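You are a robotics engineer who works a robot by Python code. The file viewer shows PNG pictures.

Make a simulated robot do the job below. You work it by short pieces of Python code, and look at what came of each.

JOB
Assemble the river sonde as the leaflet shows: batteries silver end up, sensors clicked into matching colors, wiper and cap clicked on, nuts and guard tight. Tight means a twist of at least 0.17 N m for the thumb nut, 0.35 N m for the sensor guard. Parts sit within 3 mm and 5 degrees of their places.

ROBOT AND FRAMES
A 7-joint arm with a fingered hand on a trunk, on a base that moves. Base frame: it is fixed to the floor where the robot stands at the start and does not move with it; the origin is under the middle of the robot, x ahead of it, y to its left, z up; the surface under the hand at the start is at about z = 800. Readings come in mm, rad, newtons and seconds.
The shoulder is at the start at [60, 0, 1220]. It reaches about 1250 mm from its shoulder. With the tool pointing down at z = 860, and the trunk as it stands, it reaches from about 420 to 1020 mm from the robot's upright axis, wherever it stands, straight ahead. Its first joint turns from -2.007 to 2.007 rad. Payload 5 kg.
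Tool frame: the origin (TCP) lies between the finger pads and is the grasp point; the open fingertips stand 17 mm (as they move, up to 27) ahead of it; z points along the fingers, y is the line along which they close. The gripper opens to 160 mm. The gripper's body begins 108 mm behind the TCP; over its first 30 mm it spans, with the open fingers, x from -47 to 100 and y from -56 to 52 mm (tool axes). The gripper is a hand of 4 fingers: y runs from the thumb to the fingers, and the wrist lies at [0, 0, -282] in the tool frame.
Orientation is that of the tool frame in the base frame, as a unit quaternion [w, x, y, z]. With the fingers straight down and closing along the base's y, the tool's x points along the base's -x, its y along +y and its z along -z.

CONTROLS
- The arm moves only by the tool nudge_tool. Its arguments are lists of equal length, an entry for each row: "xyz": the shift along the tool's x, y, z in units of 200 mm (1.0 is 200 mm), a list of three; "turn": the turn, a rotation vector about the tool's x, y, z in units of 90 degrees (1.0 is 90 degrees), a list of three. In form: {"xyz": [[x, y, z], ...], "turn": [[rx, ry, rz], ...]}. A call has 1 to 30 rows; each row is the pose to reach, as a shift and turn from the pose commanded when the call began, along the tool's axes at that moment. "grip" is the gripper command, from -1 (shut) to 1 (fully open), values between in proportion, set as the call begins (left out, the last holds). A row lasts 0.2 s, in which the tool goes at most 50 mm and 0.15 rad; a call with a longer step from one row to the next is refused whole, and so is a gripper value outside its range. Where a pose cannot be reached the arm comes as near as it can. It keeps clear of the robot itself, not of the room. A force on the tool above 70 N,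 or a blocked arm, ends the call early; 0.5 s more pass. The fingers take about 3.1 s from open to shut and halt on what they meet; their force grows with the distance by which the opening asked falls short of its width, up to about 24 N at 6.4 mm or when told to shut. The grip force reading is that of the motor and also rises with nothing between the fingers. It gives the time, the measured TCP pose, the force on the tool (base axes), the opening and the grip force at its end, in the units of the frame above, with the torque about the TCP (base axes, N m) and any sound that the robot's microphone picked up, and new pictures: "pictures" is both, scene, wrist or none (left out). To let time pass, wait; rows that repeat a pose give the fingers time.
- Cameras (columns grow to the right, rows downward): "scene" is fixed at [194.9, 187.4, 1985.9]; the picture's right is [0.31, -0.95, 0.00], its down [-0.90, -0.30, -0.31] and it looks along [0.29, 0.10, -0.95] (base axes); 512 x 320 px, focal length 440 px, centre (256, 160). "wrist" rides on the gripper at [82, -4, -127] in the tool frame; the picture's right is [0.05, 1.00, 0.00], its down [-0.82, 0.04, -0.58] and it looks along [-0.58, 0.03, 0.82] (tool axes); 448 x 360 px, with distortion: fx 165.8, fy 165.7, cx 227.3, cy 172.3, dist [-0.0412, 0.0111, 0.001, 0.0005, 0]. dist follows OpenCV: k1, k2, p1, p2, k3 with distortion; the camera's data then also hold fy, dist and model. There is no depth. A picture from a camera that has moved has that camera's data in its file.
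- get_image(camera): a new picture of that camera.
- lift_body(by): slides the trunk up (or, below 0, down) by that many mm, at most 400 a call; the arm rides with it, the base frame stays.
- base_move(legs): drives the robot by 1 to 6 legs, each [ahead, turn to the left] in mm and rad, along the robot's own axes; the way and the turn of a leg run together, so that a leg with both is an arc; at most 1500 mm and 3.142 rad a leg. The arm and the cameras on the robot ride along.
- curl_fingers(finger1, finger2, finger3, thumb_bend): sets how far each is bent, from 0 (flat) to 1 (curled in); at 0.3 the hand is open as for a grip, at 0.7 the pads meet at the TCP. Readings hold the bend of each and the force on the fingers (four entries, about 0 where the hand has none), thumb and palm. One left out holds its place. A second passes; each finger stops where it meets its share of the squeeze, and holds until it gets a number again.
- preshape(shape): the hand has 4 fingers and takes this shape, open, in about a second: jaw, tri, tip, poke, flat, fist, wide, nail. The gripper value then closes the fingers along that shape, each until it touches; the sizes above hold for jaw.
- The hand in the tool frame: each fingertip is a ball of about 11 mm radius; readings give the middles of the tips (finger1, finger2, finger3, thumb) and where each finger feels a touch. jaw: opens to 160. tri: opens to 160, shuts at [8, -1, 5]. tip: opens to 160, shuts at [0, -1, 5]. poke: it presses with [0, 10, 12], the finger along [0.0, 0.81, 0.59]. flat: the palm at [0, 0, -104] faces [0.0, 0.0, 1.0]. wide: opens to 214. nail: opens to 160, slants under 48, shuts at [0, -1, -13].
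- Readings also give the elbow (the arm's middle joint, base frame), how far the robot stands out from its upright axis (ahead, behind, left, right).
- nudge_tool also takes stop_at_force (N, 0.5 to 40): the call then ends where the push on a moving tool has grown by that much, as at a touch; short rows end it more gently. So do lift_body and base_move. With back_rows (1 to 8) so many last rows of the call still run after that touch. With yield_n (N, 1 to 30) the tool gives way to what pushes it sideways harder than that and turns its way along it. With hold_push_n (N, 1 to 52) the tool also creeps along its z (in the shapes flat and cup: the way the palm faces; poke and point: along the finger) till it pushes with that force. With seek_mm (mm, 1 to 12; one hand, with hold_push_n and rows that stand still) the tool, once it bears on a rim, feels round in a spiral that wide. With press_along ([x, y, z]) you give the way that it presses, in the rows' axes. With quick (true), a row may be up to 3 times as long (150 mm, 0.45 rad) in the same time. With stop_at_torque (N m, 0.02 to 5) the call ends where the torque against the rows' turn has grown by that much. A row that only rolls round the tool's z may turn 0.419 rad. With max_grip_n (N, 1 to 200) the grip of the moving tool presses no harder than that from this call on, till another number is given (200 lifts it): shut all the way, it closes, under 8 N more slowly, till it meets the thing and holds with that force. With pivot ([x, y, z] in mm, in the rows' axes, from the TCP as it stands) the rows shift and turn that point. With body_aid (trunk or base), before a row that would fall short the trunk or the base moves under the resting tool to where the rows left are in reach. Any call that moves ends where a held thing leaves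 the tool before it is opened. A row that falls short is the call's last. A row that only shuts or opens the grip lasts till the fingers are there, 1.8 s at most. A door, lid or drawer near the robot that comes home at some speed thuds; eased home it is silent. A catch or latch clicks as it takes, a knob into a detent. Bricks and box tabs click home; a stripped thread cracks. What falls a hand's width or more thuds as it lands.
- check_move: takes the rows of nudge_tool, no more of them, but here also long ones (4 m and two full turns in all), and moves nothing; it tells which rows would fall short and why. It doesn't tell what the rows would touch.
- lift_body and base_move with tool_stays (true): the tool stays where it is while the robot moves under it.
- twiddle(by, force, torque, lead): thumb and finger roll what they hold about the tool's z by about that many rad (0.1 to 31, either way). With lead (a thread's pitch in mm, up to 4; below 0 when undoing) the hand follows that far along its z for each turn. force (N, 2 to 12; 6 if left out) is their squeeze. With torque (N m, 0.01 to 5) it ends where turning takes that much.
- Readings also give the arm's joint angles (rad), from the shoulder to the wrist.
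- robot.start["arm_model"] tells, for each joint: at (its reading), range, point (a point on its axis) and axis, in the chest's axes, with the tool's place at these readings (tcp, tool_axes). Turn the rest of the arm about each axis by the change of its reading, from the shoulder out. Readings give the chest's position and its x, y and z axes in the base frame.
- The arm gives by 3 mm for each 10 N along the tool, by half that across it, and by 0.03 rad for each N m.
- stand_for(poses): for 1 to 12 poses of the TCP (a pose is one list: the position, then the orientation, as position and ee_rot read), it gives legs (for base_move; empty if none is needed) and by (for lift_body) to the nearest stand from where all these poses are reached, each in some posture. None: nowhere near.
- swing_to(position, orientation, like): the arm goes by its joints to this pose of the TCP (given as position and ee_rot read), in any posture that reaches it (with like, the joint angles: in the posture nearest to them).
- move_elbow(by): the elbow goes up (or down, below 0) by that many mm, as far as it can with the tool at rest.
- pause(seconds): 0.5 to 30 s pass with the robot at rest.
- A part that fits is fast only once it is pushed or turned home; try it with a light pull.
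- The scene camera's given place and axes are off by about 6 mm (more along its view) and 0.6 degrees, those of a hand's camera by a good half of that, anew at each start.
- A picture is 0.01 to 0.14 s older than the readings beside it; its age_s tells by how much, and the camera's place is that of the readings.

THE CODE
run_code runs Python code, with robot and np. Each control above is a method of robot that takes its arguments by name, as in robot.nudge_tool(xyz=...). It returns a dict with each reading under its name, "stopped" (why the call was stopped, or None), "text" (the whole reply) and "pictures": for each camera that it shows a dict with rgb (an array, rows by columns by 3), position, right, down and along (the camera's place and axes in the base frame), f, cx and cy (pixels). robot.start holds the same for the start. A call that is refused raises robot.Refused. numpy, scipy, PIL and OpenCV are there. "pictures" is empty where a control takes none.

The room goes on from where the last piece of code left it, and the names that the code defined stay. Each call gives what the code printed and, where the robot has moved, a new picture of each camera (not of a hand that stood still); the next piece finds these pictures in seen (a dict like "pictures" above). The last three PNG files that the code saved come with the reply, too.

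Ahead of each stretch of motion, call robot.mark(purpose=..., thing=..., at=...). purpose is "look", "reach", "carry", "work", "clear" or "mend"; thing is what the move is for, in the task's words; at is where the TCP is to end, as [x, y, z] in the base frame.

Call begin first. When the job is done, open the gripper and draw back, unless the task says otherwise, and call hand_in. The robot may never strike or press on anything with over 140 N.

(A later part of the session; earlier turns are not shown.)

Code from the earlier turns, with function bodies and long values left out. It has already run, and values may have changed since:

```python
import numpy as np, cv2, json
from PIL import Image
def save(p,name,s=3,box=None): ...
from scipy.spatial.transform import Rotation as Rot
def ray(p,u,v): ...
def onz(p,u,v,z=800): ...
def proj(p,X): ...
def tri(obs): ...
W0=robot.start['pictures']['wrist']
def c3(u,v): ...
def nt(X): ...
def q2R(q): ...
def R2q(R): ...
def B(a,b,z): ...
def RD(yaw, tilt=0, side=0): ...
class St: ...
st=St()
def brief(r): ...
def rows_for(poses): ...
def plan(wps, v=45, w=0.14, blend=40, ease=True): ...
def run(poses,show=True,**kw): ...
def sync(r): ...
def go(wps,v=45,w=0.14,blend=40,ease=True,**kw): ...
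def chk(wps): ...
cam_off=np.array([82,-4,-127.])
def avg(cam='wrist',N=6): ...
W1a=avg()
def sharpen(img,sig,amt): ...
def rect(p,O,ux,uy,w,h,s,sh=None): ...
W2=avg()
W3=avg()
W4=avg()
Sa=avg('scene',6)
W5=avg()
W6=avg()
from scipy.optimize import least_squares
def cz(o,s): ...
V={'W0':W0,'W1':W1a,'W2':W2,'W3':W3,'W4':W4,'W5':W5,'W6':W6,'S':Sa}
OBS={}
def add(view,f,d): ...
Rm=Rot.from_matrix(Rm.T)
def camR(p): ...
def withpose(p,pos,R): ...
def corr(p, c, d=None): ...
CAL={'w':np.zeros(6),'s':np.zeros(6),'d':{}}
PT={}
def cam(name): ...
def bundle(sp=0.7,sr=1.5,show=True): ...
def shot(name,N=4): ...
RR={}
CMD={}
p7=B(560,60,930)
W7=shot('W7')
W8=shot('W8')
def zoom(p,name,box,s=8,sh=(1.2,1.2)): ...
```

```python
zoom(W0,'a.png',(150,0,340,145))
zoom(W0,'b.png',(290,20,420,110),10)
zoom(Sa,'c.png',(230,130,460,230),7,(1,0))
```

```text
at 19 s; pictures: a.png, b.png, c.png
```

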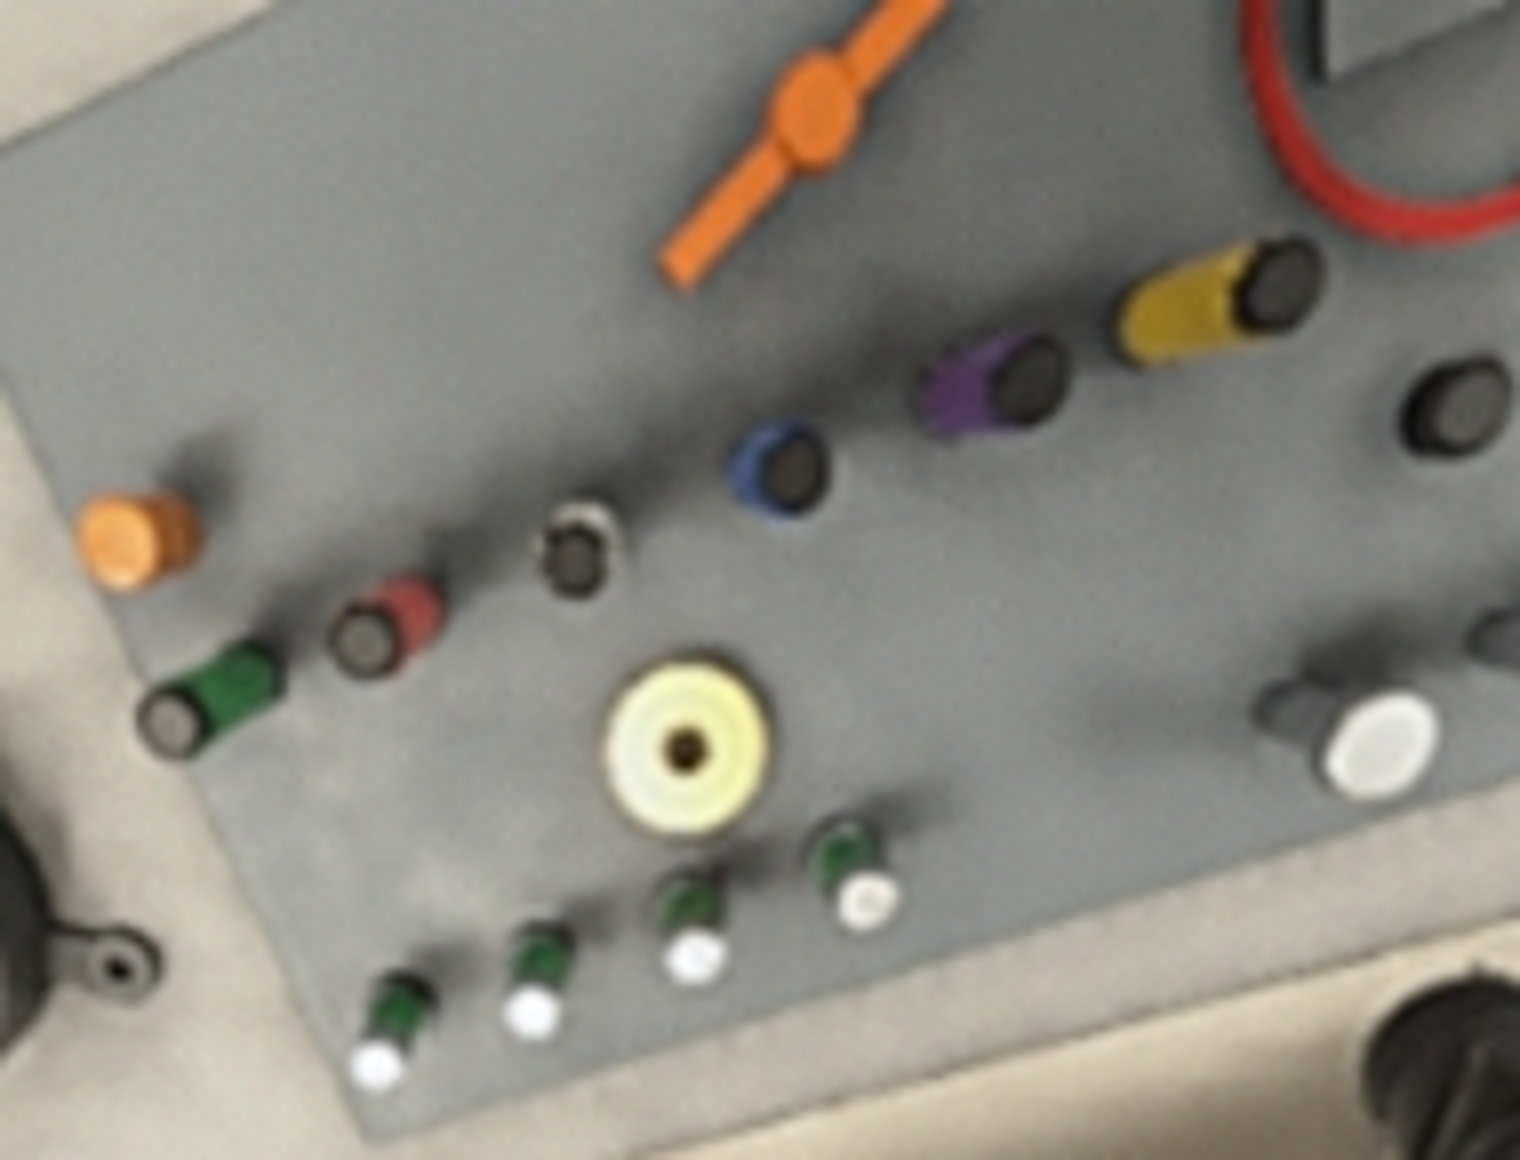

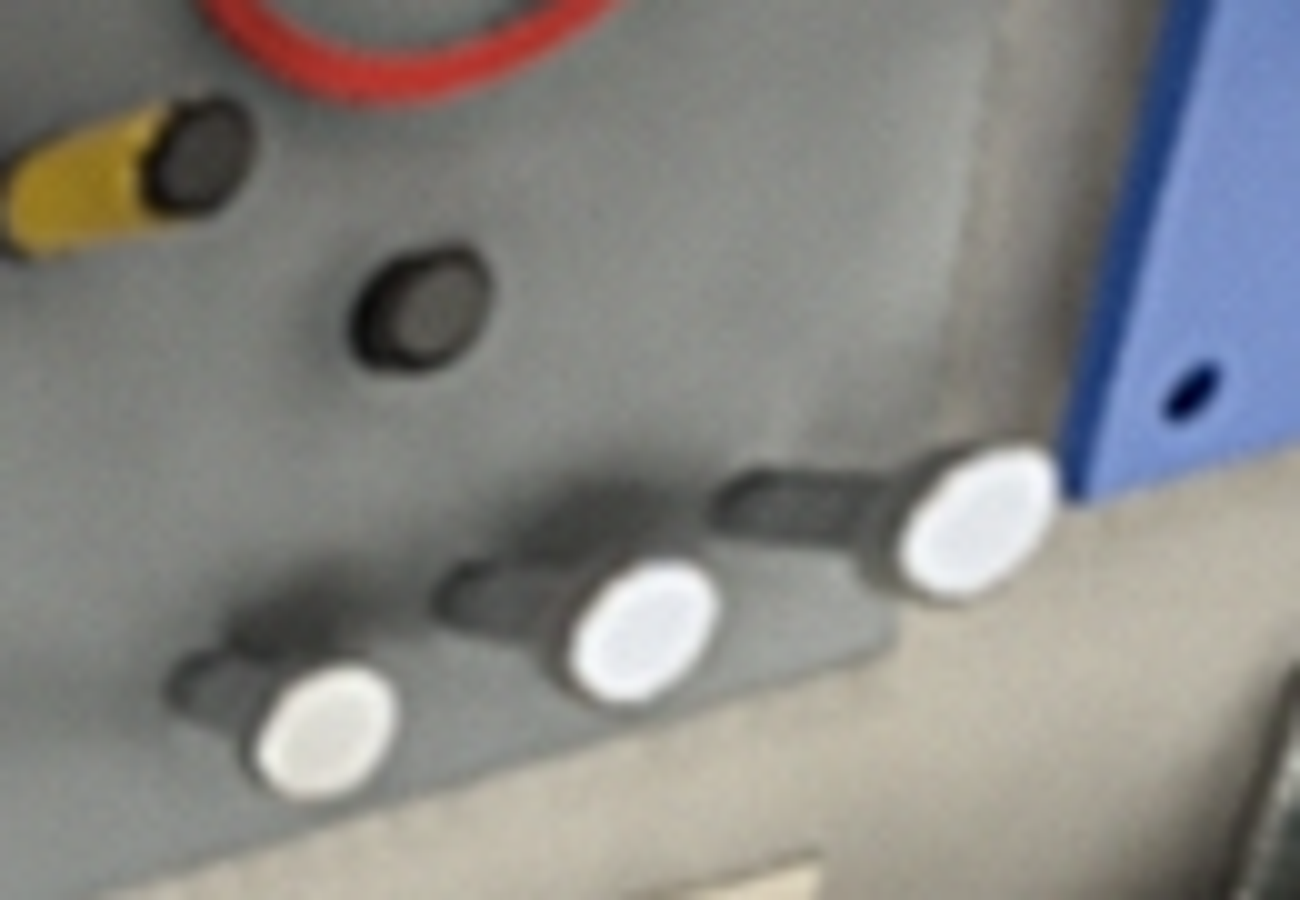

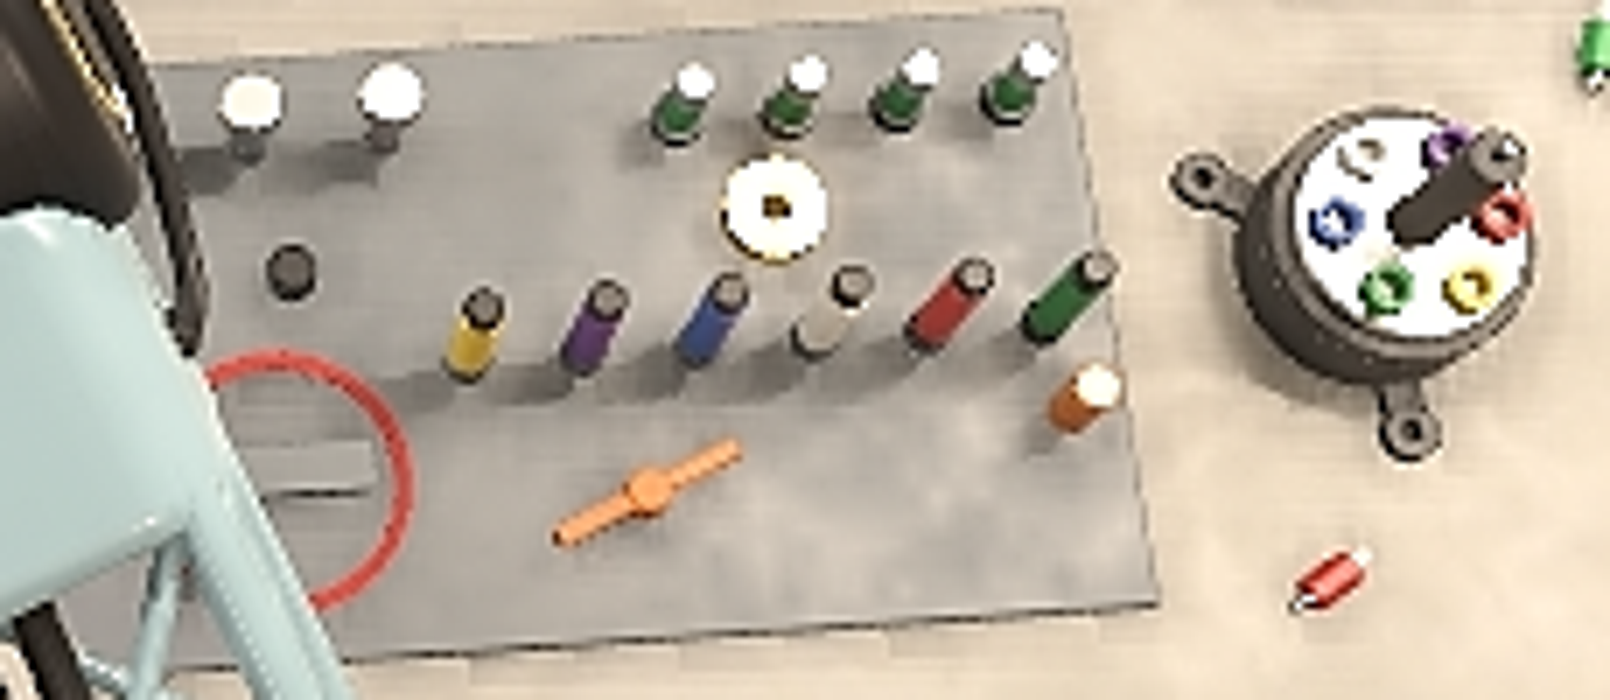

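```python
add('W8',cz((125,65),8),dict(org=(106,371),red=(408,698),wht=(725,698),blu=(1041,700),pur=(1352,705),brass=(796,766),wip=(1190,198),B4=(302,1030),B3=(516,1032),B2=(736,1033),B1=(955,1036),wipA=(961,287),wipB=(1428,90)))
add('W8',c3,dict(mNR=(353,107),eN=(160,272),pyel=(81,403),pgrn=(159,405),pblu=(226,464),ppur=(156,513),pwht=(217,513),pred=(84,458),barR=(1033,295),hFP=(1297,556),stR=(498,606)))
add('W7',cz((0,45),8),dict(wht=(287,733),blu=(607,733),pur=(932,735),yel=(1272,730),wip=(922,205),brass=(817,840),B4=(308,1108),B3=(520,1110),eFP=(57,826),wipA=(751,318),wipB=(1141,78)))
add('W7',cz((175,25),7),dict(cap=(328,832),N3=(133,1155),N2=(383,1158),N1=(636,1160),hFM=(882,1049),barR=(187,379)))
add('W7',c3,dict(hNM=(980,316),hNP=(1123,325),stL=(802,603),mNL=(934,48),stR=(219,582)))
add('W0',cz((150,0),8),dict(org=(120,543),grn=(171,722),red=(365,642),wht=(575,562),blu=(797,468),pur=(1034,380),yel=(1286,284),brass=(686,750),wip=(817,113),B4=(377,1066),B3=(533,1013),B2=(695,957),B1=(868,901),eFP=(120,969),wipA=(673,278)))
add('W0',cz((290,20),10),dict(cap=(436,306),N3=(327,732),N2=(644,632),N1=(978,522),hFM=(1192,391)))
add('W0',c3,dict(mNR=(418,75),eN=(337,246),pblu=(405,351),pgrn=(359,319),pyel=(318,334),ppur=(372,407),pwht=(410,396),stR=(610,458)))
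add('S',cz((230,130),7),dict(N2=(251,101),N3=(391,93),B1=(695,81),B2=(808,73),B3=(921,66),B4=(1037,59),brass=(776,207),cap=(292,268),yel=(486,305),pur=(609,298),blu=(731,290),wht=(853,283),red=(976,275),grn=(1099,267),org=(1099,385),wip=(650,489),mNR=(1158,603),eN=(1411,431),eFP=(1202,177),pblu=(1337,221),pgrn=(1387,289),pyel=(1470,287),pred=(1505,215),pwht=(1363,155)))
add('S',c3,dict(N1=(737,438),mNL=(716,680)))
bundle()
for k,X in PT.items(): print(k,nt(X))
print('cam in tool',cam_off+Rm.apply(CAL['w'][:3]))
```

```text
S rms 0.17 [] None
W0 rms 0.25 [('cNM', [0.2, 0.7]), ('pwht', [-0.9, -0.8])] [-0.1 -0.2  0.4 -0.  -0.  -1.7]
W1 rms 0.12 [] [-0.3  0.2  0.5  0.9  1.2 -0.2]
W3 rms 0.34 [('hFP', [0.7, -0.2]), ('sFP', [-0.7, -0.0])] [ 0.4 -0.2  0.  -0.1 -0.6  0.7]
W4 rms 0.18 [] [ 0.4  0.2  0.  -0.7  0.4 -1.5]
W5 rms 0.22 [('qFM', [-0.1, 0.7])] [-0.  -0.7 -0.4  0.7  0.5  1.3]
W6 rms 0.31 [('cNP', [-0.7, 0.0]), ('qFM', [1.2, -0.1])] [-0.8  0.1  0.1 -0.9 -0.2  0.2]
W7 rms 0.11 [] [ 0.1  0.1 -1.2  0.5 -1.3 -0.3]
W8 rms 0.15 [] [0.4 0.5 0.4 0.8 1.8 1.3]
cw [ 2.   0.7  2.  -0.5 -2.4  0.6] [0.6 1.6 2.  1.8 1.3 1.5] cs [-4.1  3.8 -6.6 -3.3  4.5  5.5]
bFM [799.5 291.2 858.2]
bFP [799.6 331.2 858.5]
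bNM [759.7 291.4 857.9]
bNP [760.3 331.4 857.7]
cFM [844.2 246.4 806.6]
cFP [843.7 375.8 805.9]
cNM [715.5 246.4 805. ]
cNP [716.3 375.5 807.5]
hFM [647.8 196.1 816.9]
hFP [648.4 266.7 817.6]
hNM [528.  197.  817.5]
hNP [528.3 267.2 817. ]
lfP [921.3 152.9 807. ]
qFM [820.7 253.1 857.1]
qFP [816.2 373.6 858.1]
qN [707.8 305.8 855.2]
sFM [819.8 251.4 877.1]
sFP [815.7 373.3 877. ]
sN [707.8 305.8 876.5]
stL [730.3 153.6 801.8]
tube [779.7 311.3 853.4]
B1 [ 651.8 -107.   856.1]
B2 [ 653.1 -152.1  855.8]
B3 [ 654.3 -197.2  856.3]
B4 [ 656.  -242.1  855.9]
N1 [644.8 122.6 866.5]
N2 [646.6  67.8 866.8]
N3 [648.3  13.3 866.1]
barR [504.6  24.5 811.4]
blu [ 556.2 -106.6  888.9]
brass [ 610.3 -141.6  819.9]
cap [591.4  53.  821.4]
eFP [ 619.6 -318.2  808.3]
eN [ 510.8 -382.5  812.1]
grn [ 559.9 -243.9  889.7]
mNL [435.6 149.9 806.6]
mNR [ 447.7 -276.9  804.5]
org [ 524.9 -250.7  850.4]
pblu [ 582.7 -347.3  863.2]
pgrn [ 554.9 -363.5  862.6]
ppur [ 608.9 -391.1  867.4]
pred [ 581.9 -412.4  863.4]
pur [555.2 -60.9 888.6]
pwht [ 608.4 -361.   866.8]
pyel [ 554.2 -394.4  864.7]
red [ 558.5 -197.9  890.7]
stR [ 730.7 -265.3  801.2]
wht [ 558.  -152.6  888.8]
wip [497.6 -81.  821.5]
wipA [ 514.5 -117.   817.9]
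wipB [480.3 -44.6 817.4]
yel [553.9 -14.1 887.7]
cam in tool [  80.3   -1.9 -125.8]
at 19 s; pictures: none, as the robot has not moved
```

```python
def gw(w): return float(np.clip(w/80-1,-1,1))
r=robot.preshape(shape='tip');print(r['text'])
pc=PT['org'].copy()
robot.mark(purpose='reach',thing='orange cartridge',at=[pc[0],pc[1],848])
r=go([(B(525,-240,925),RD(200)),(pc+[0,0,40],RD(200))],v=20,grip=gw(40),pictures='both');print(r['text'])
W9=shot('W9');save(W9,'w.png',3);zoom(r['pictures']['scene'],'s.png',(320,100,480,230),7,(1,0))
```

```text
time_s: 20.3
position: [560.2, 57.2, 932.4]
ee_rot: [-0.001, -0.172, 0.985, 0.0]
ft_force: [-0.1, -0.4, -0.2]
wrist_torque: [0.02, 0.01, -0.02]
gripper_width: 160.0
grasp_force: 0.0
shape: tip
bend: [0.03, 0.3, 0.03, 0.24]
finger forces: [0.1, 0.0, 0.1, 0.0, 0.0, 0.0]
fingertips: [[29.8, 120.9, -11.9], [-0.9, 90.8, 6.1], [-29.7, 121.2, -12.0], [0.2, -92.5, 4.6]]
joint angles: [0.283, 0.59, 0.464, 2.22, -0.6, 0.456, -1.253]
elbow: [361.8, -67.6, 1613.8]
trunk travel left (down, up): [-575.0, 415.0]
robot x, y, heading: [1.8, -1.6, 0.003]
stands out: [631.0, 310.0, 350.0, 350.0]
chest position: [0.4, 1.2, 1219.9]
chest axes: [[1.0, -0.0001, -0.0001], [0.0001, 1.0, -0.0001], [0.0001, 0.0001, 1.0]]
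t 22.3 pos [580.0, -53.1, 889.1] yaw -160.2 z [-0.002, 0.002, -1.0] F [0.0, -0.5, -0.9] T [-0.03, 0.02, 0.01] w 62.7 g 0.0 stop None
time_s: 22.3
position: [580.0, -53.1, 889.1]
ee_rot: [-0.001, -0.172, 0.985, 0.001]
ft_force: [0.0, -0.5, -0.9]
wrist_torque: [-0.03, 0.02, 0.01]
gripper_width: 62.7
grasp_force: 0.0
shape: tip
bend: [0.04, 0.59, 0.04, 0.51]
finger forces: [0.0, 0.0, 0.0, 0.0, 0.0, 0.1]
fingertips: [[29.9, 121.0, -10.6], [0.0, 33.9, 5.3], [-29.6, 121.2, -10.9], [0.0, -51.8, 4.1]]
joint angles: [0.445, 0.684, 0.403, 2.169, -0.667, 0.412, -1.415]
elbow: [380.2, -134.2, 1579.3]
joints allow a turn about the tool's z of: [6.109, -2.094]
trunk travel left (down, up): [-575.0, 415.0]
robot x, y, heading: [1.8, -1.6, 0.003]
stands out: [648.0, 310.0, 350.0, 350.0]
chest position: [0.5, 1.2, 1219.9]
chest axes: [[1.0, 0.0, -0.0002], [0.0, 1.0, 0.0], [0.0002, 0.0, 1.0]]
at 23 s; pictures: scene, wrist, w.png, s.png
```

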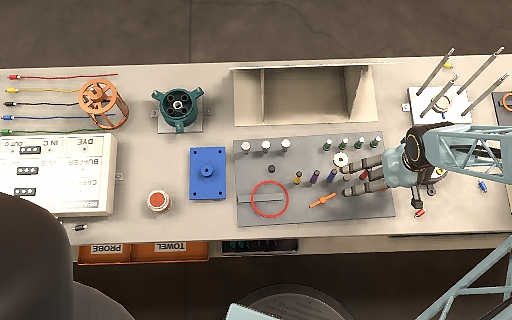

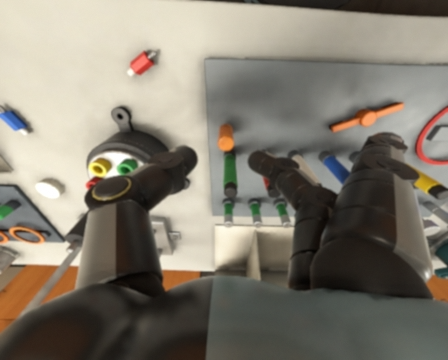

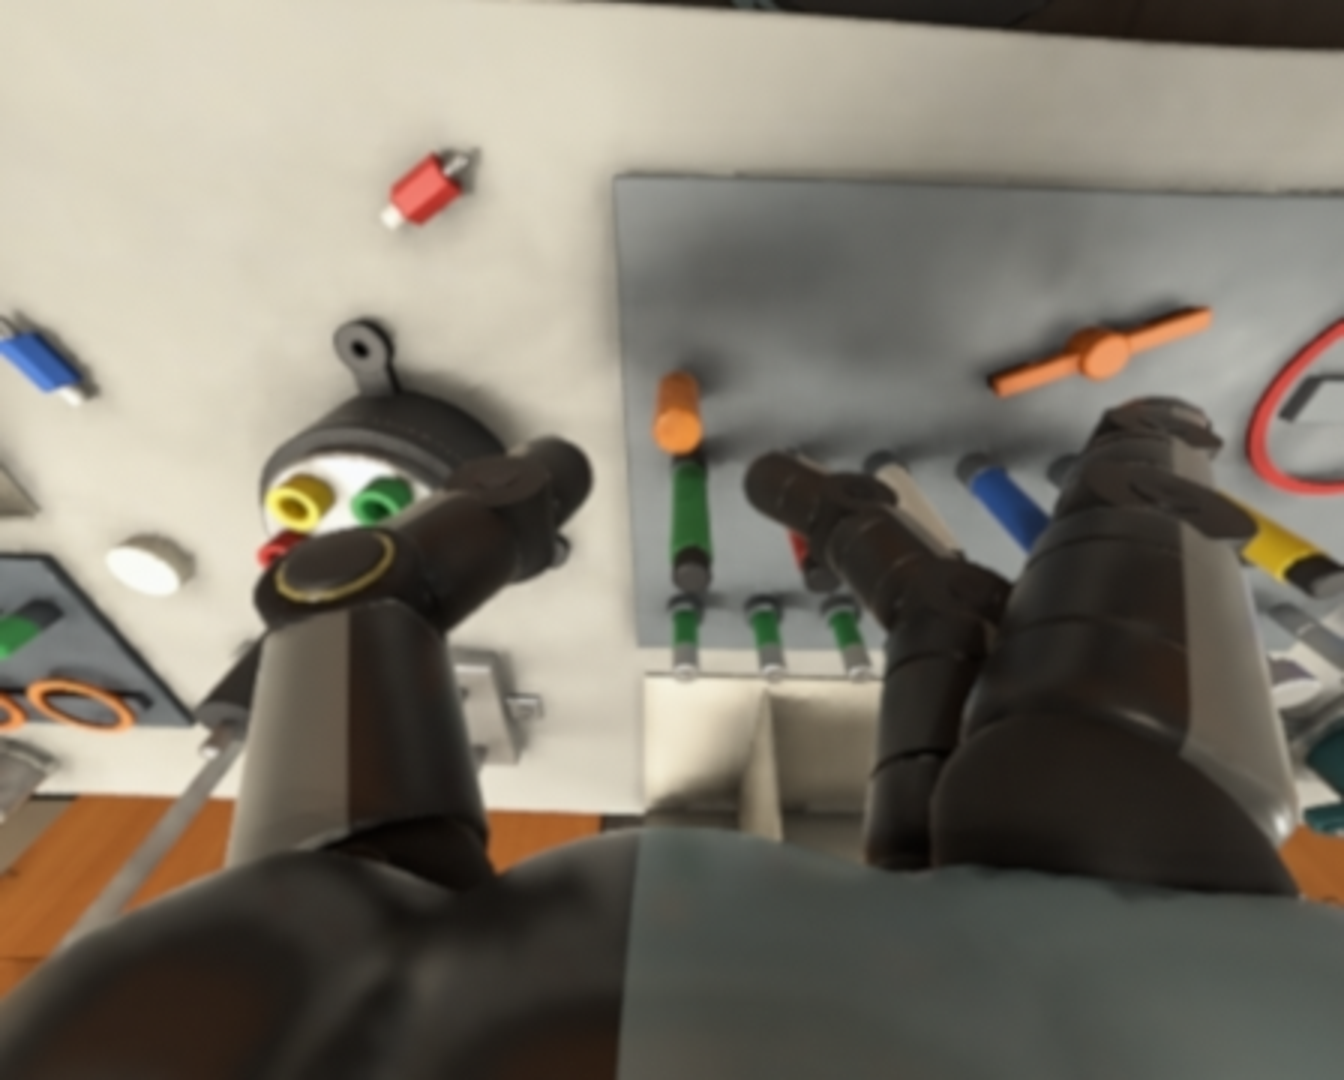

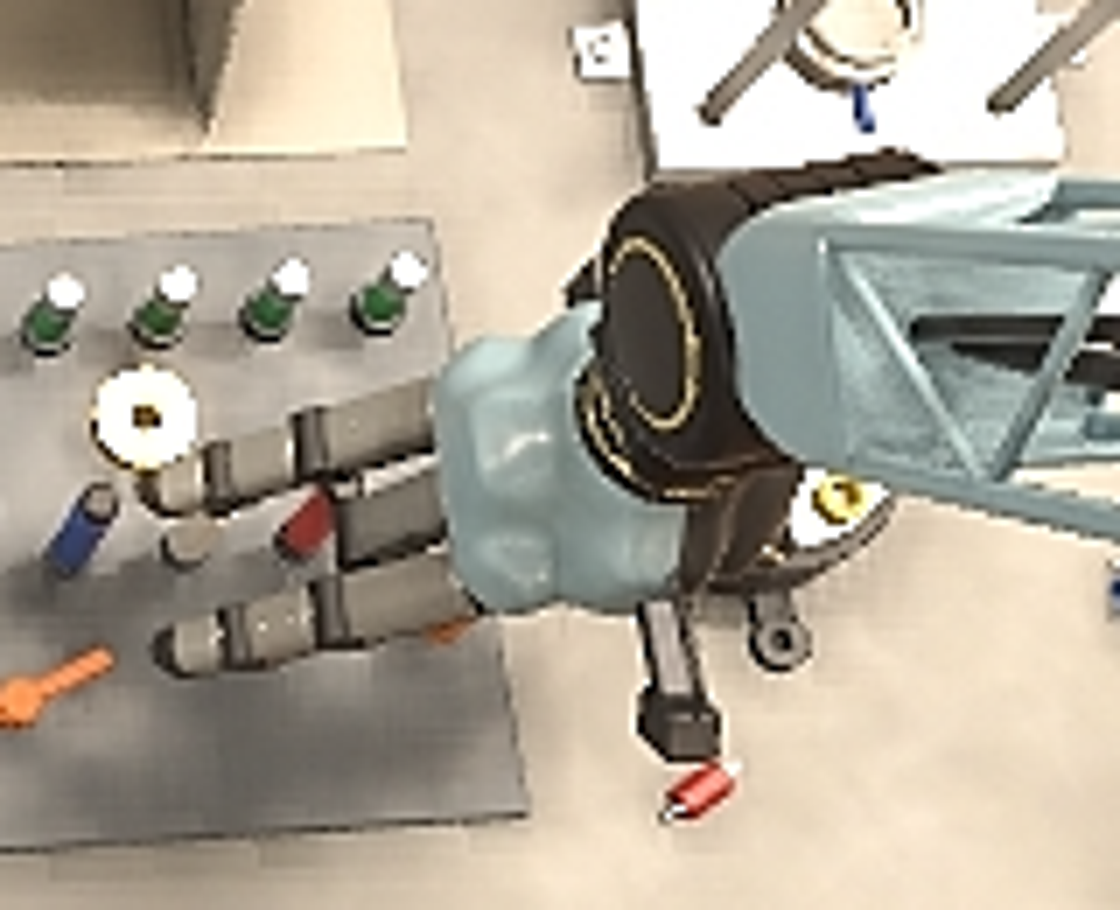

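```python
def toolcam(p):
    # camera model in the tool frame
    return withpose(p,cam_off+np.array([-0.3,-0.3,-0.4])+Rm.apply(CAL['w'][:3]),Rm*Rot.from_rotvec(CAL['w'][3:]/1000))
def circ(c,r,N=48,ax=(0,0,1)):
    ax=np.array(ax,float);ax/=np.linalg.norm(ax);a=np.cross(ax,[1,0.01,0]);a/=np.linalg.norm(a);b=np.cross(ax,a)
    th=np.linspace(0,2*np.pi,N);return np.array(c)+r*(np.outer(np.cos(th),a)+np.outer(np.sin(th),b))
def ball(c,p,r=11): return circ(c,r,48,np.array(c)-p['position'])
def over(p,curves,name,box,s=8,sh=(1.2,1.2),col=(255,0,255)):
    im=np.array(Image.fromarray(sharpen(p['rgb'],*sh)).crop(box).resize((int((box[2]-box[0])*s),int((box[3]-box[1])*s)),Image.BICUBIC))
    for cv in curves:
        uv=(proj(p,cv)-box[:2]+.5)*s-.5
        if len(uv)==1: cv2.drawMarker(im,tuple(uv[0].round().astype(int).tolist()),col,cv2.MARKER_CROSS,12,1)
        else: cv2.polylines(im,[(uv*16).round().astype(np.int32)],False,col,1,cv2.LINE_AA,4)
    Image.fromarray(im).save(name)
tc=toolcam(W8)
over(tc,[ball(c,tc) for c in [[30,90.5,6.5],[0,90.5,6.5],[-30,90.5,6.5],[0,-92.4,4.1]]],'a.png',(80,100,380,220),5)
c9=cam('W9')
over(c9,[circ(PT['org'],9),circ([*PT['org'][:2],805],9)]+[circ(PT[k],7) for k in ('grn','B4','B3','B2')]+[PT[k] for k in ('eN','pyel','pgrn','mNR')],'b.png',(80,50,300,235),7)
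print(W9['position'],r['pictures']['wrist']['position'])
```

```text
[ 504.1  -86.4 1017.9] [ 504.3  -86.5 1017.6]
at 23 s; pictures: a.png, b.png
```

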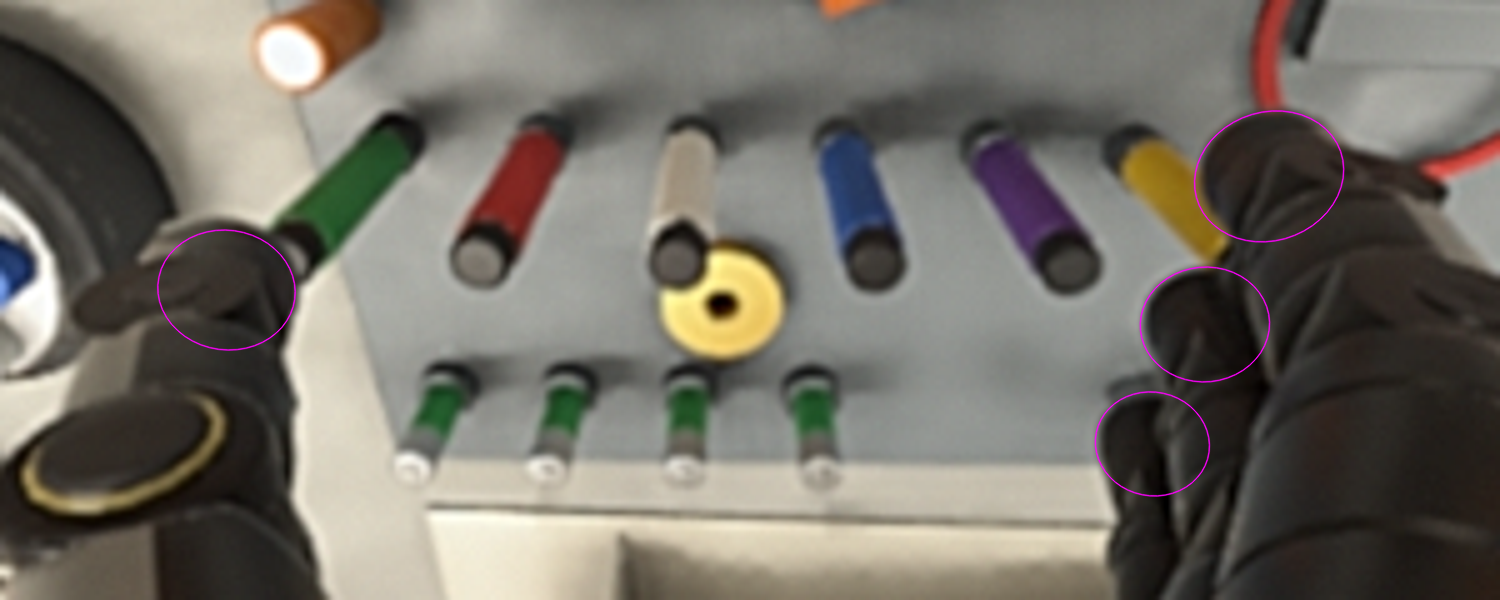

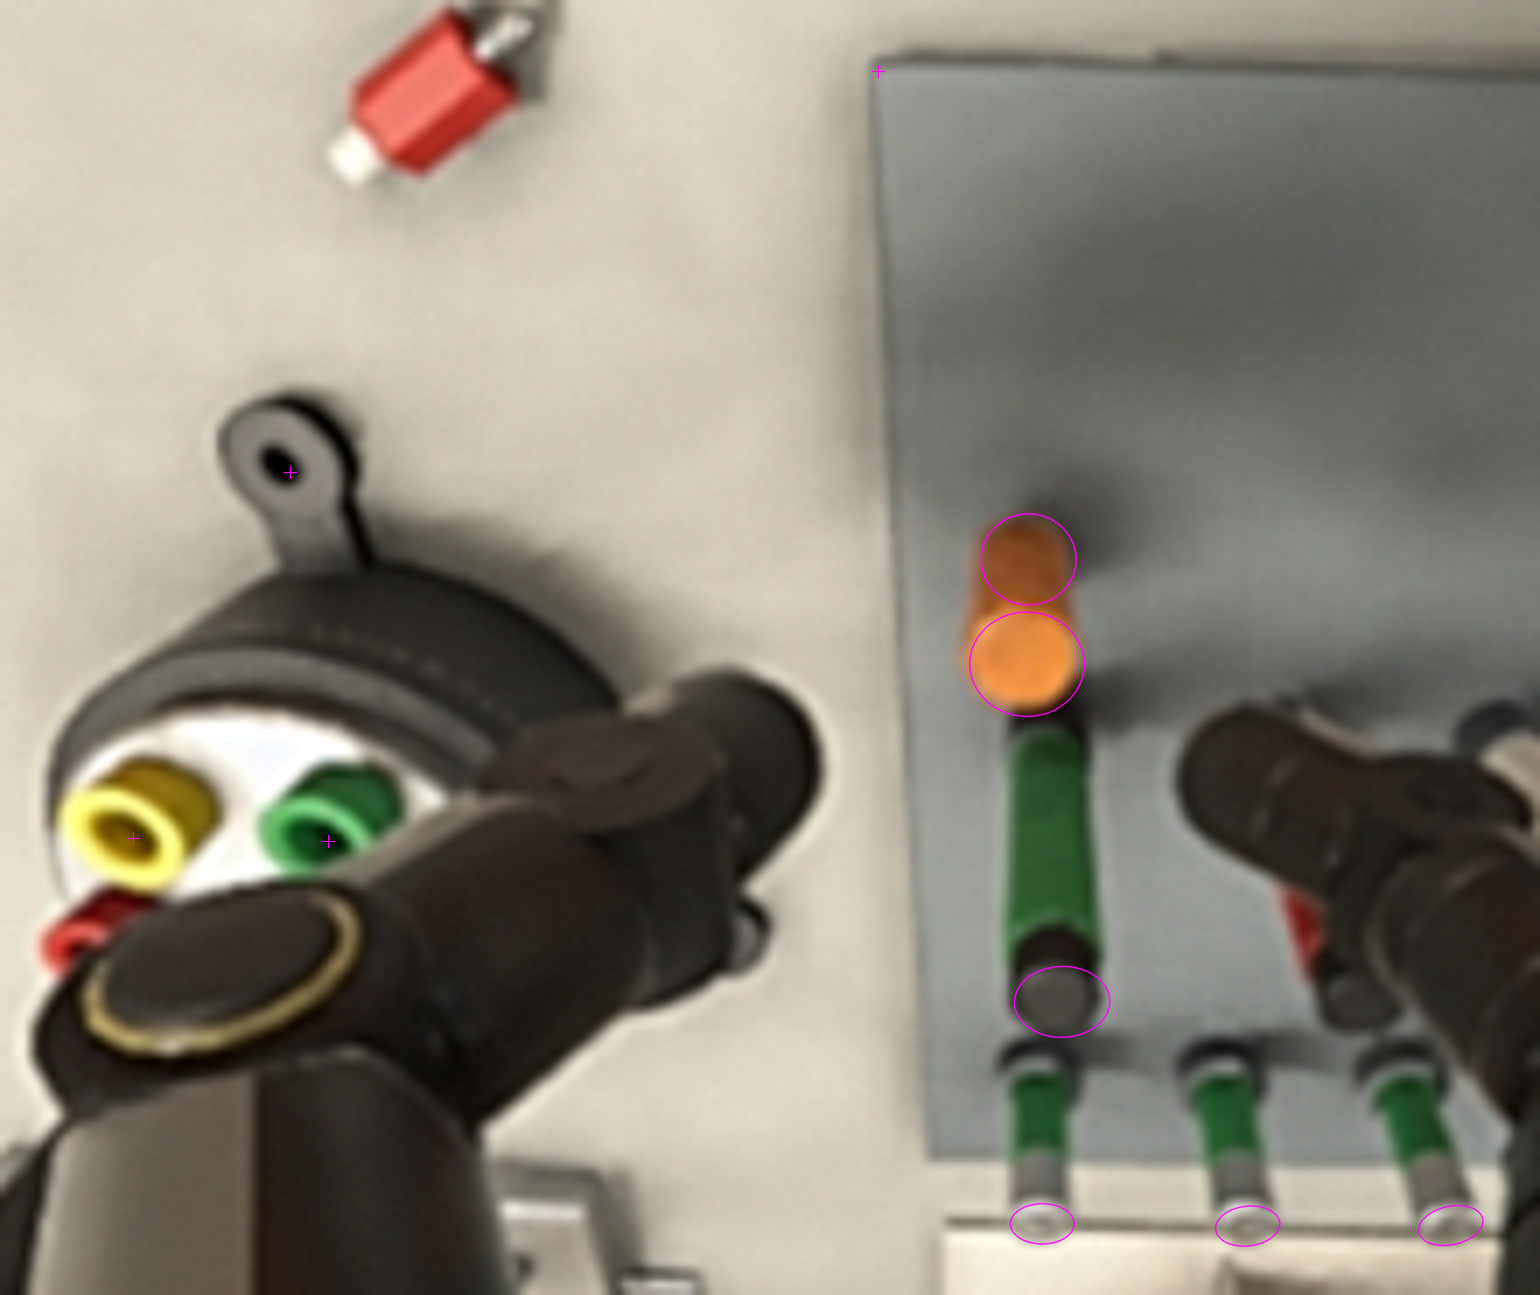

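```python
add('W9',cz((80,50),7),dict(org=(1024,661),grn=(1056,998),B4=(1039,1222),B3=(1246,1224),B2=(1449,1226),eN=(278,465),pyel=(124,836),pgrn=(316,838),mNR=(874,69)))
bundle(show=False);print(nt(PT['org']),CAL['w'],CAL['d']['W9'])
pc=PT['org'].copy();pg=pc+[0,0,-2]
robot.mark(purpose='reach',thing='orange cartridge',at=pg.tolist())
r=go([(pc+[0,0,36],RD(214)),(pg,RD(230))],v=15,pictures='wrist');print(r['fingertips'])
save(r['pictures']['wrist'],'w.png',6,(120,80,340,250))
```

```text
[ 524.5 -250.8  850.3] [ 2.1  0.6  2.2 -0.3 -2.6  0.9] [ 0.3  0.4 -0.3  0.9  0.2 -0. ]
t 24.5 pos [580.1, -53.5, 848.0] yaw -129.9 z [0.001, 0.003, -1.0] F [-0.3, 0.7, 1.2] T [-0.01, 0.0, 0.02] w 40.8 g 0.1 stop None
[[29.7, 122.2, -12.4], [-0.5, 29.5, 5.7], [-30.2, 121.5, -12.2], [0.1, -33.1, 4.2]]
at 24 s; pictures: scene, wrist, w.png
```

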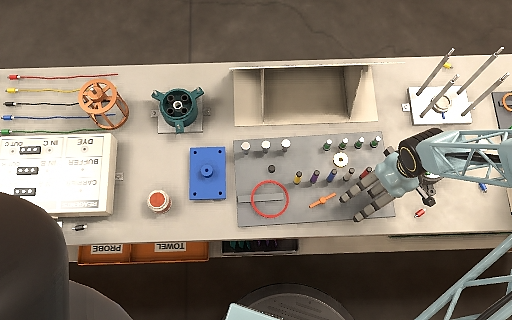

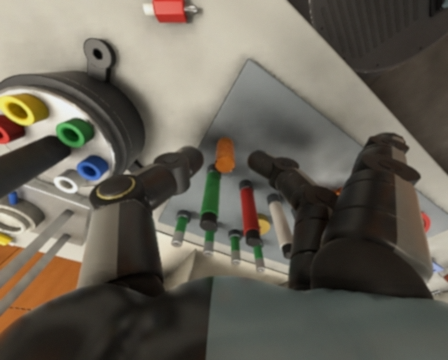

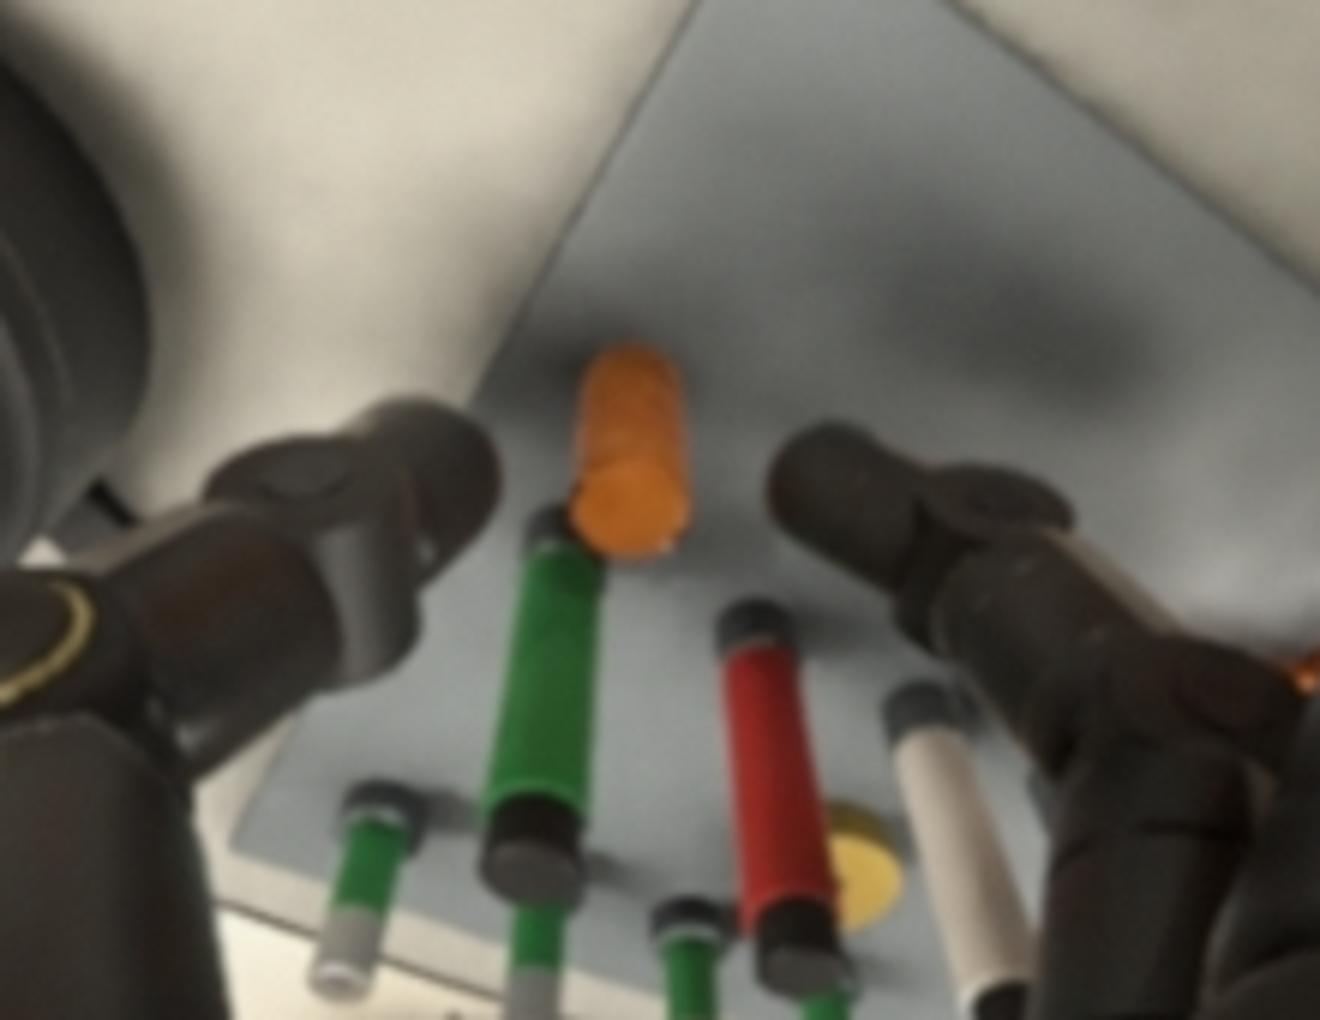

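```python
W10=shot('W10')
def hold(N=1): return [(st.p.copy(),st.R)]*N
r=run(hold(1),grip=-1,max_grip_n=8);print(r['text'])
```

```text
t 26.6 pos [580.2, -53.8, 848.2] yaw -130.1 z [0.0, 0.0, -1.0] F [1.0, -0.5, 0.2] T [0.0, -0.02, 0.01] w 14.8 g 8.5 stop None
time_s: 26.6
position: [580.2, -53.8, 848.2]
ee_rot: [0.0, -0.422, 0.907, 0.0]
ft_force: [1.0, -0.5, 0.2]
mean force: [0.03, -0.05, 0.24]
wrist_torque: [0.0, -0.02, 0.01]
gripper_width: 14.8
grasp_force: 8.5
shape: tip
bend: [0.14, 0.68, 0.13, 0.65]
finger forces: [0.0, 6.9, 0.1, 0.1, 7.0, 0.0]
fingertips: [[29.8, 110.2, -3.1], [0.1, 15.3, 6.9], [-29.1, 111.0, -4.3], [-0.3, -20.5, 4.0]]
touch: [-, [0.3, 7.2, 6.1], -, [-0.4, -10.7, 4.4]]
joint angles: [0.483, 0.784, 0.443, 2.161, -0.913, 0.391, -1.726]
elbow: [404.9, -159.9, 1545.6]
joints allow a turn about the tool's z of: [6.283, -1.571]
trunk travel left (down, up): [-575.0, 415.0]
robot x, y, heading: [1.8, -1.6, 0.003]
stands out: [649.0, 310.0, 350.0, 350.0]
chest position: [0.4, -0.3, 1220.1]
chest axes: [[1.0, 0.0, -0.0001], [0.0, 1.0, 0.0], [0.0001, 0.0, 1.0]]
at 27 s; pictures: scene, wrist
```

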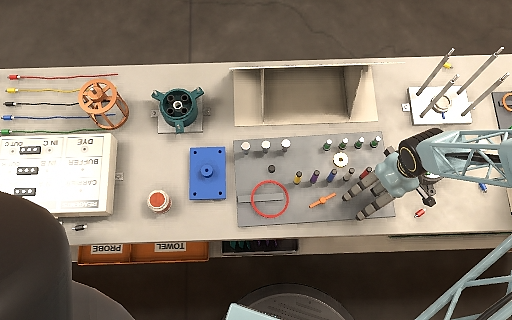

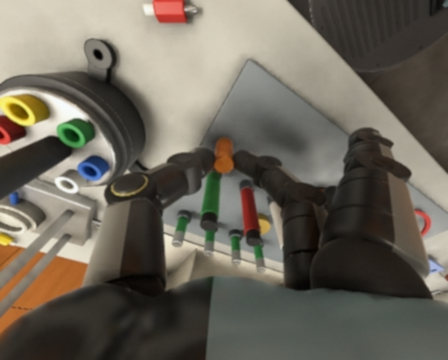

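```python
HC=PT['tube'].copy()
off=np.array([0,-1.7,0])
Rp=RD(200)
ph=np.array([HC[0],HC[1],858+43+6])-Rp.apply(off)
robot.mark(purpose='carry',thing='orange cartridge',at=(ph-[0,0,35]).tolist())
r=go([(st.p+[0,0,100],RD(228)),(B(665,220,950),RD(208)),(ph+[0,0,25],Rp),(ph,Rp)],v=42,pictures='wrist');print(r['fingertips'],r['touch'])
W11=shot('W11');c=cam('W11');tc=toolcam(W11)
over(c,[circ(PT['tube'],9.5),circ(PT['tube'],12.5)]+[circ(PT[k],7.5) for k in ('bNM','bNP','bFM','bFP')],'a.png',(170,85,290,200),10)
over(tc,[circ([0,-1.7,-2],9),circ([0,-1.7,43],9)],'b.png',(190,115,260,185),14)
```

```text
t 31.0 pos [624.2, 563.7, 905.1] yaw -160.2 z [-0.002, -0.0, -1.0] F [0.0, 0.1, -0.2] T [0.0, -0.03, -0.01] w 14.6 g 7.8 stop None
[[29.8, 94.9, 4.6], [0.1, 15.3, 6.9], [-30.4, 94.6, 4.0], [-0.3, -20.5, 4.0]] [None, [0.1, 6.9, 5.6], None, [0.8, -11.3, 4.3]]
at 31 s; pictures: scene, wrist, a.png, b.png
```

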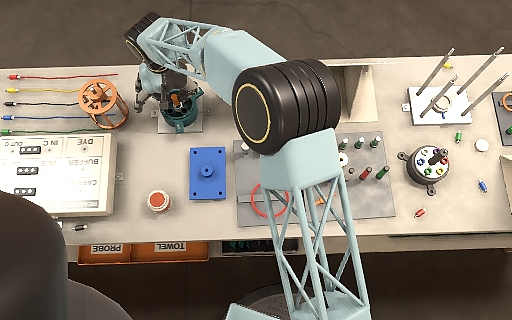

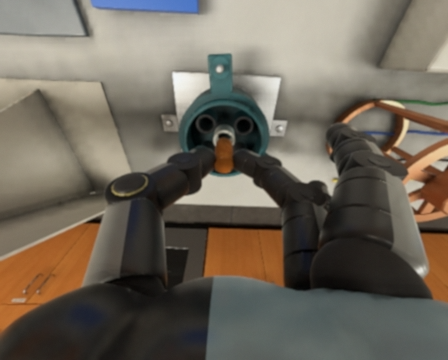

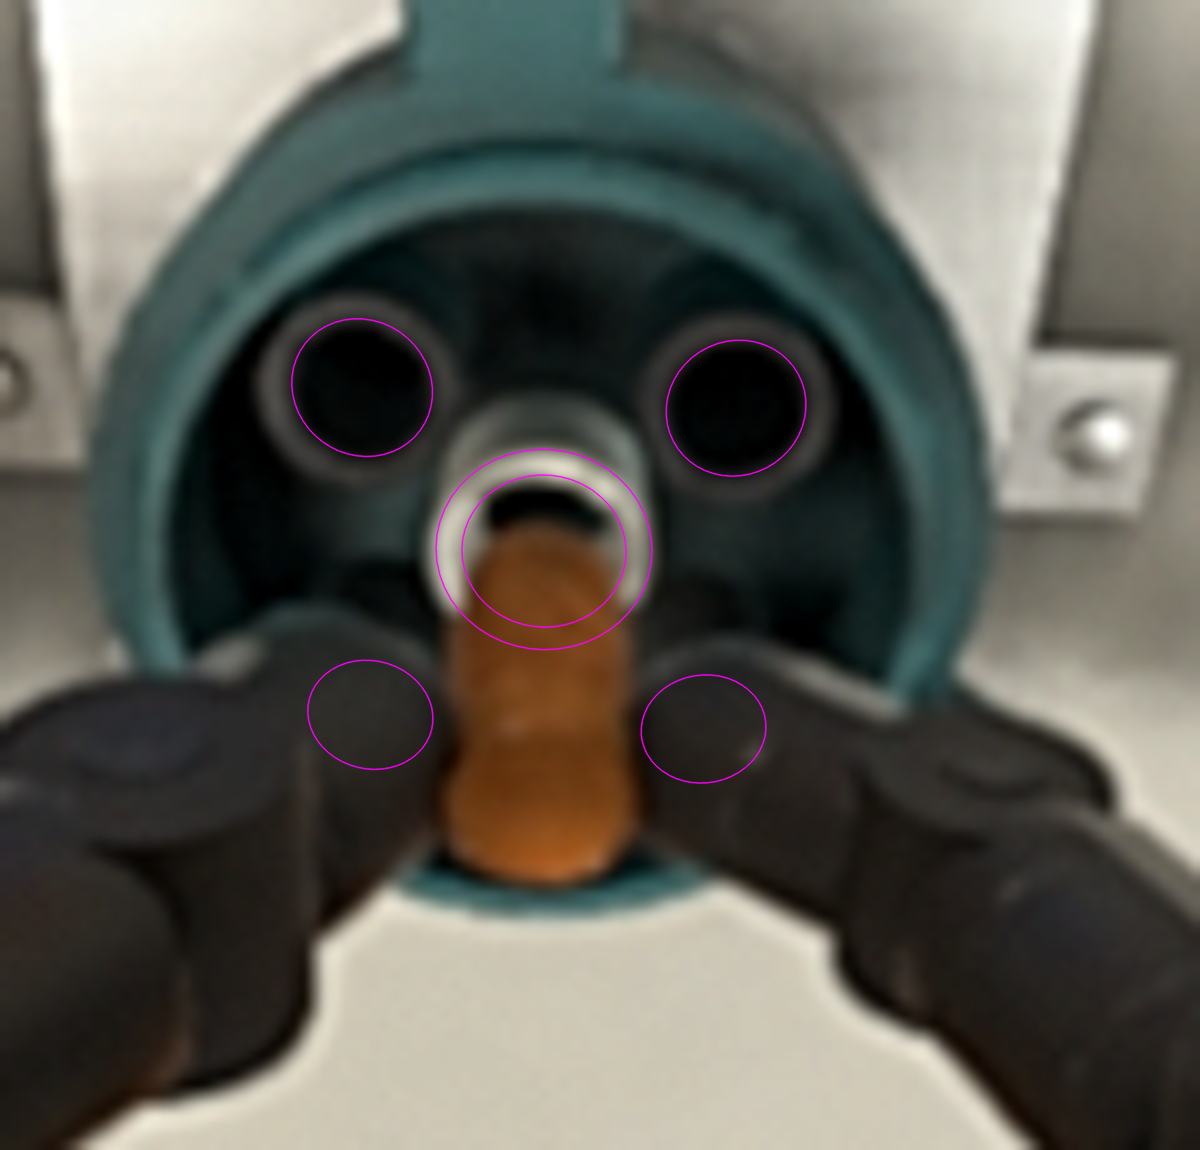

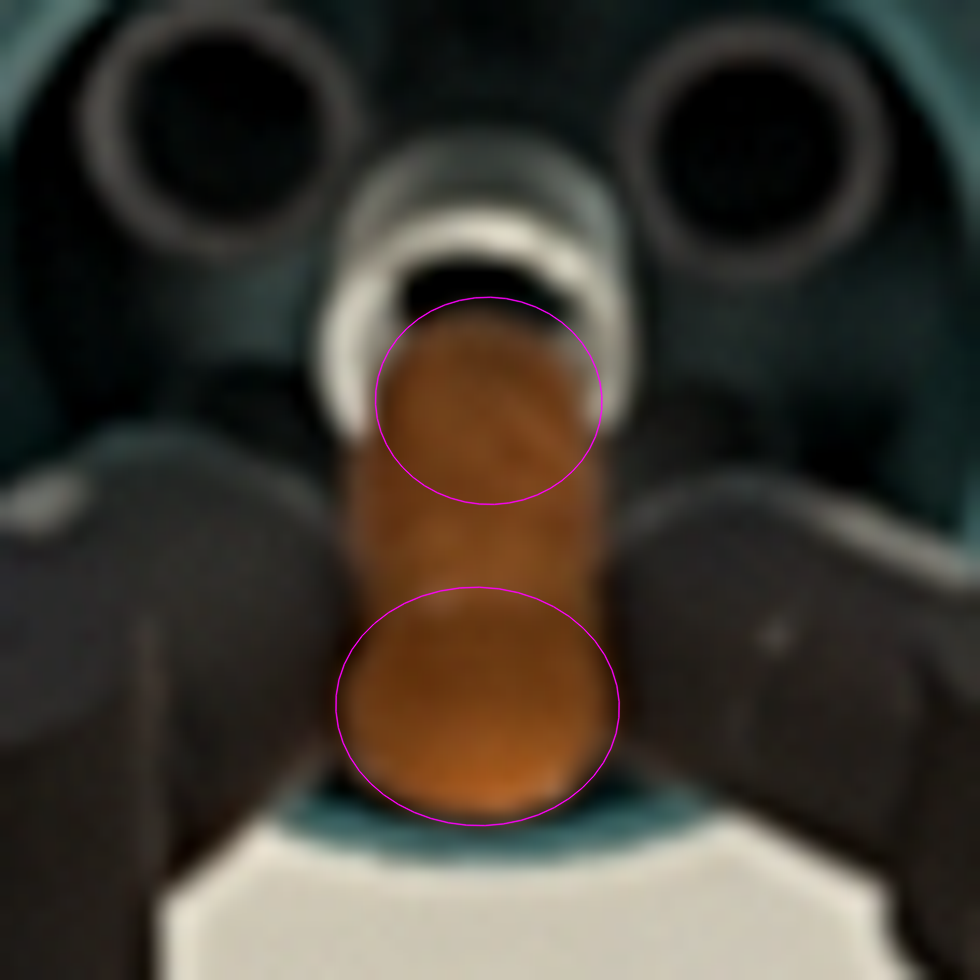

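```python
add('W11',cz((170,85),10),dict(bNM=(358,386),bNP=(735,407),tube=(541,550)))
add('W11',c3,dict(sN=(659,208)))
def w2tool(name,X):
    c=cam(name);tc=toolcam(c);return camR(tc).apply(camR(c).inv().apply(X-c['position']))+tc['position']
def tool2w(name,X):
    c=cam(name);tc=toolcam(c);return camR(c).apply(camR(tc).inv().apply(np.array(X)-tc['position']))+c['position']
OBS.pop(('W11','sN'))
bundle(show=False)
tt=w2tool('W11',PT['tube']);print(tt,tool2w('W11',[0,0,0]),st.p)
d=st.R.apply(np.r_[tt[:2]-[-0.3,-2.3],0]);print(d)
p=st.p+d
robot.mark(purpose='carry',thing='orange cartridge',at=[p[0],p[1],868])
go([(p-[0,0,5],None)],v=5)
r=go([(np.r_[p[:2],866],None)],v=4,ease=False,stop_at_force=3,pictures='wrist');print(r['fingertips'],r['touch'],r['bend'])
save(r['pictures']['wrist'],'w.png',8,(150,80,310,210))
```

```text
[ 0.3 -2.7 52. ] [624.1 564.3 905.2] [624.1 563.3 907. ]
[-0.4 -0.6  0. ]
t 31.8 pos [623.4, 563.8, 902.8] yaw -160.2 z [0.002, 0.002, -1.0] F [0.2, -0.1, -0.4] T [-0.03, 0.01, -0.01] w 14.6 g 8.2 stop None
t 34.0 pos [625.3, 563.4, 876.0] yaw -160.2 z [0.002, 0.002, -1.0] F [-0.8, 0.4, 0.7] T [0.03, 0.07, 0.0] w 14.7 g 7.7 stop stopped in row 9: the force on the tool changed by as much as was asked; the commanded pose now lies on the row's line, as far along as the tool got
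[[29.8, 94.9, 4.6], [0.1, 15.3, 6.9], [-30.4, 94.6, 4.0], [0.3, -21.1, 2.8]] [None, [0.3, 7.4, 5.6], None, [-0.3, -10.4, 3.8]] [0.27, 0.68, 0.26, 0.65]
at 34 s; pictures: scene, wrist, w.png
```

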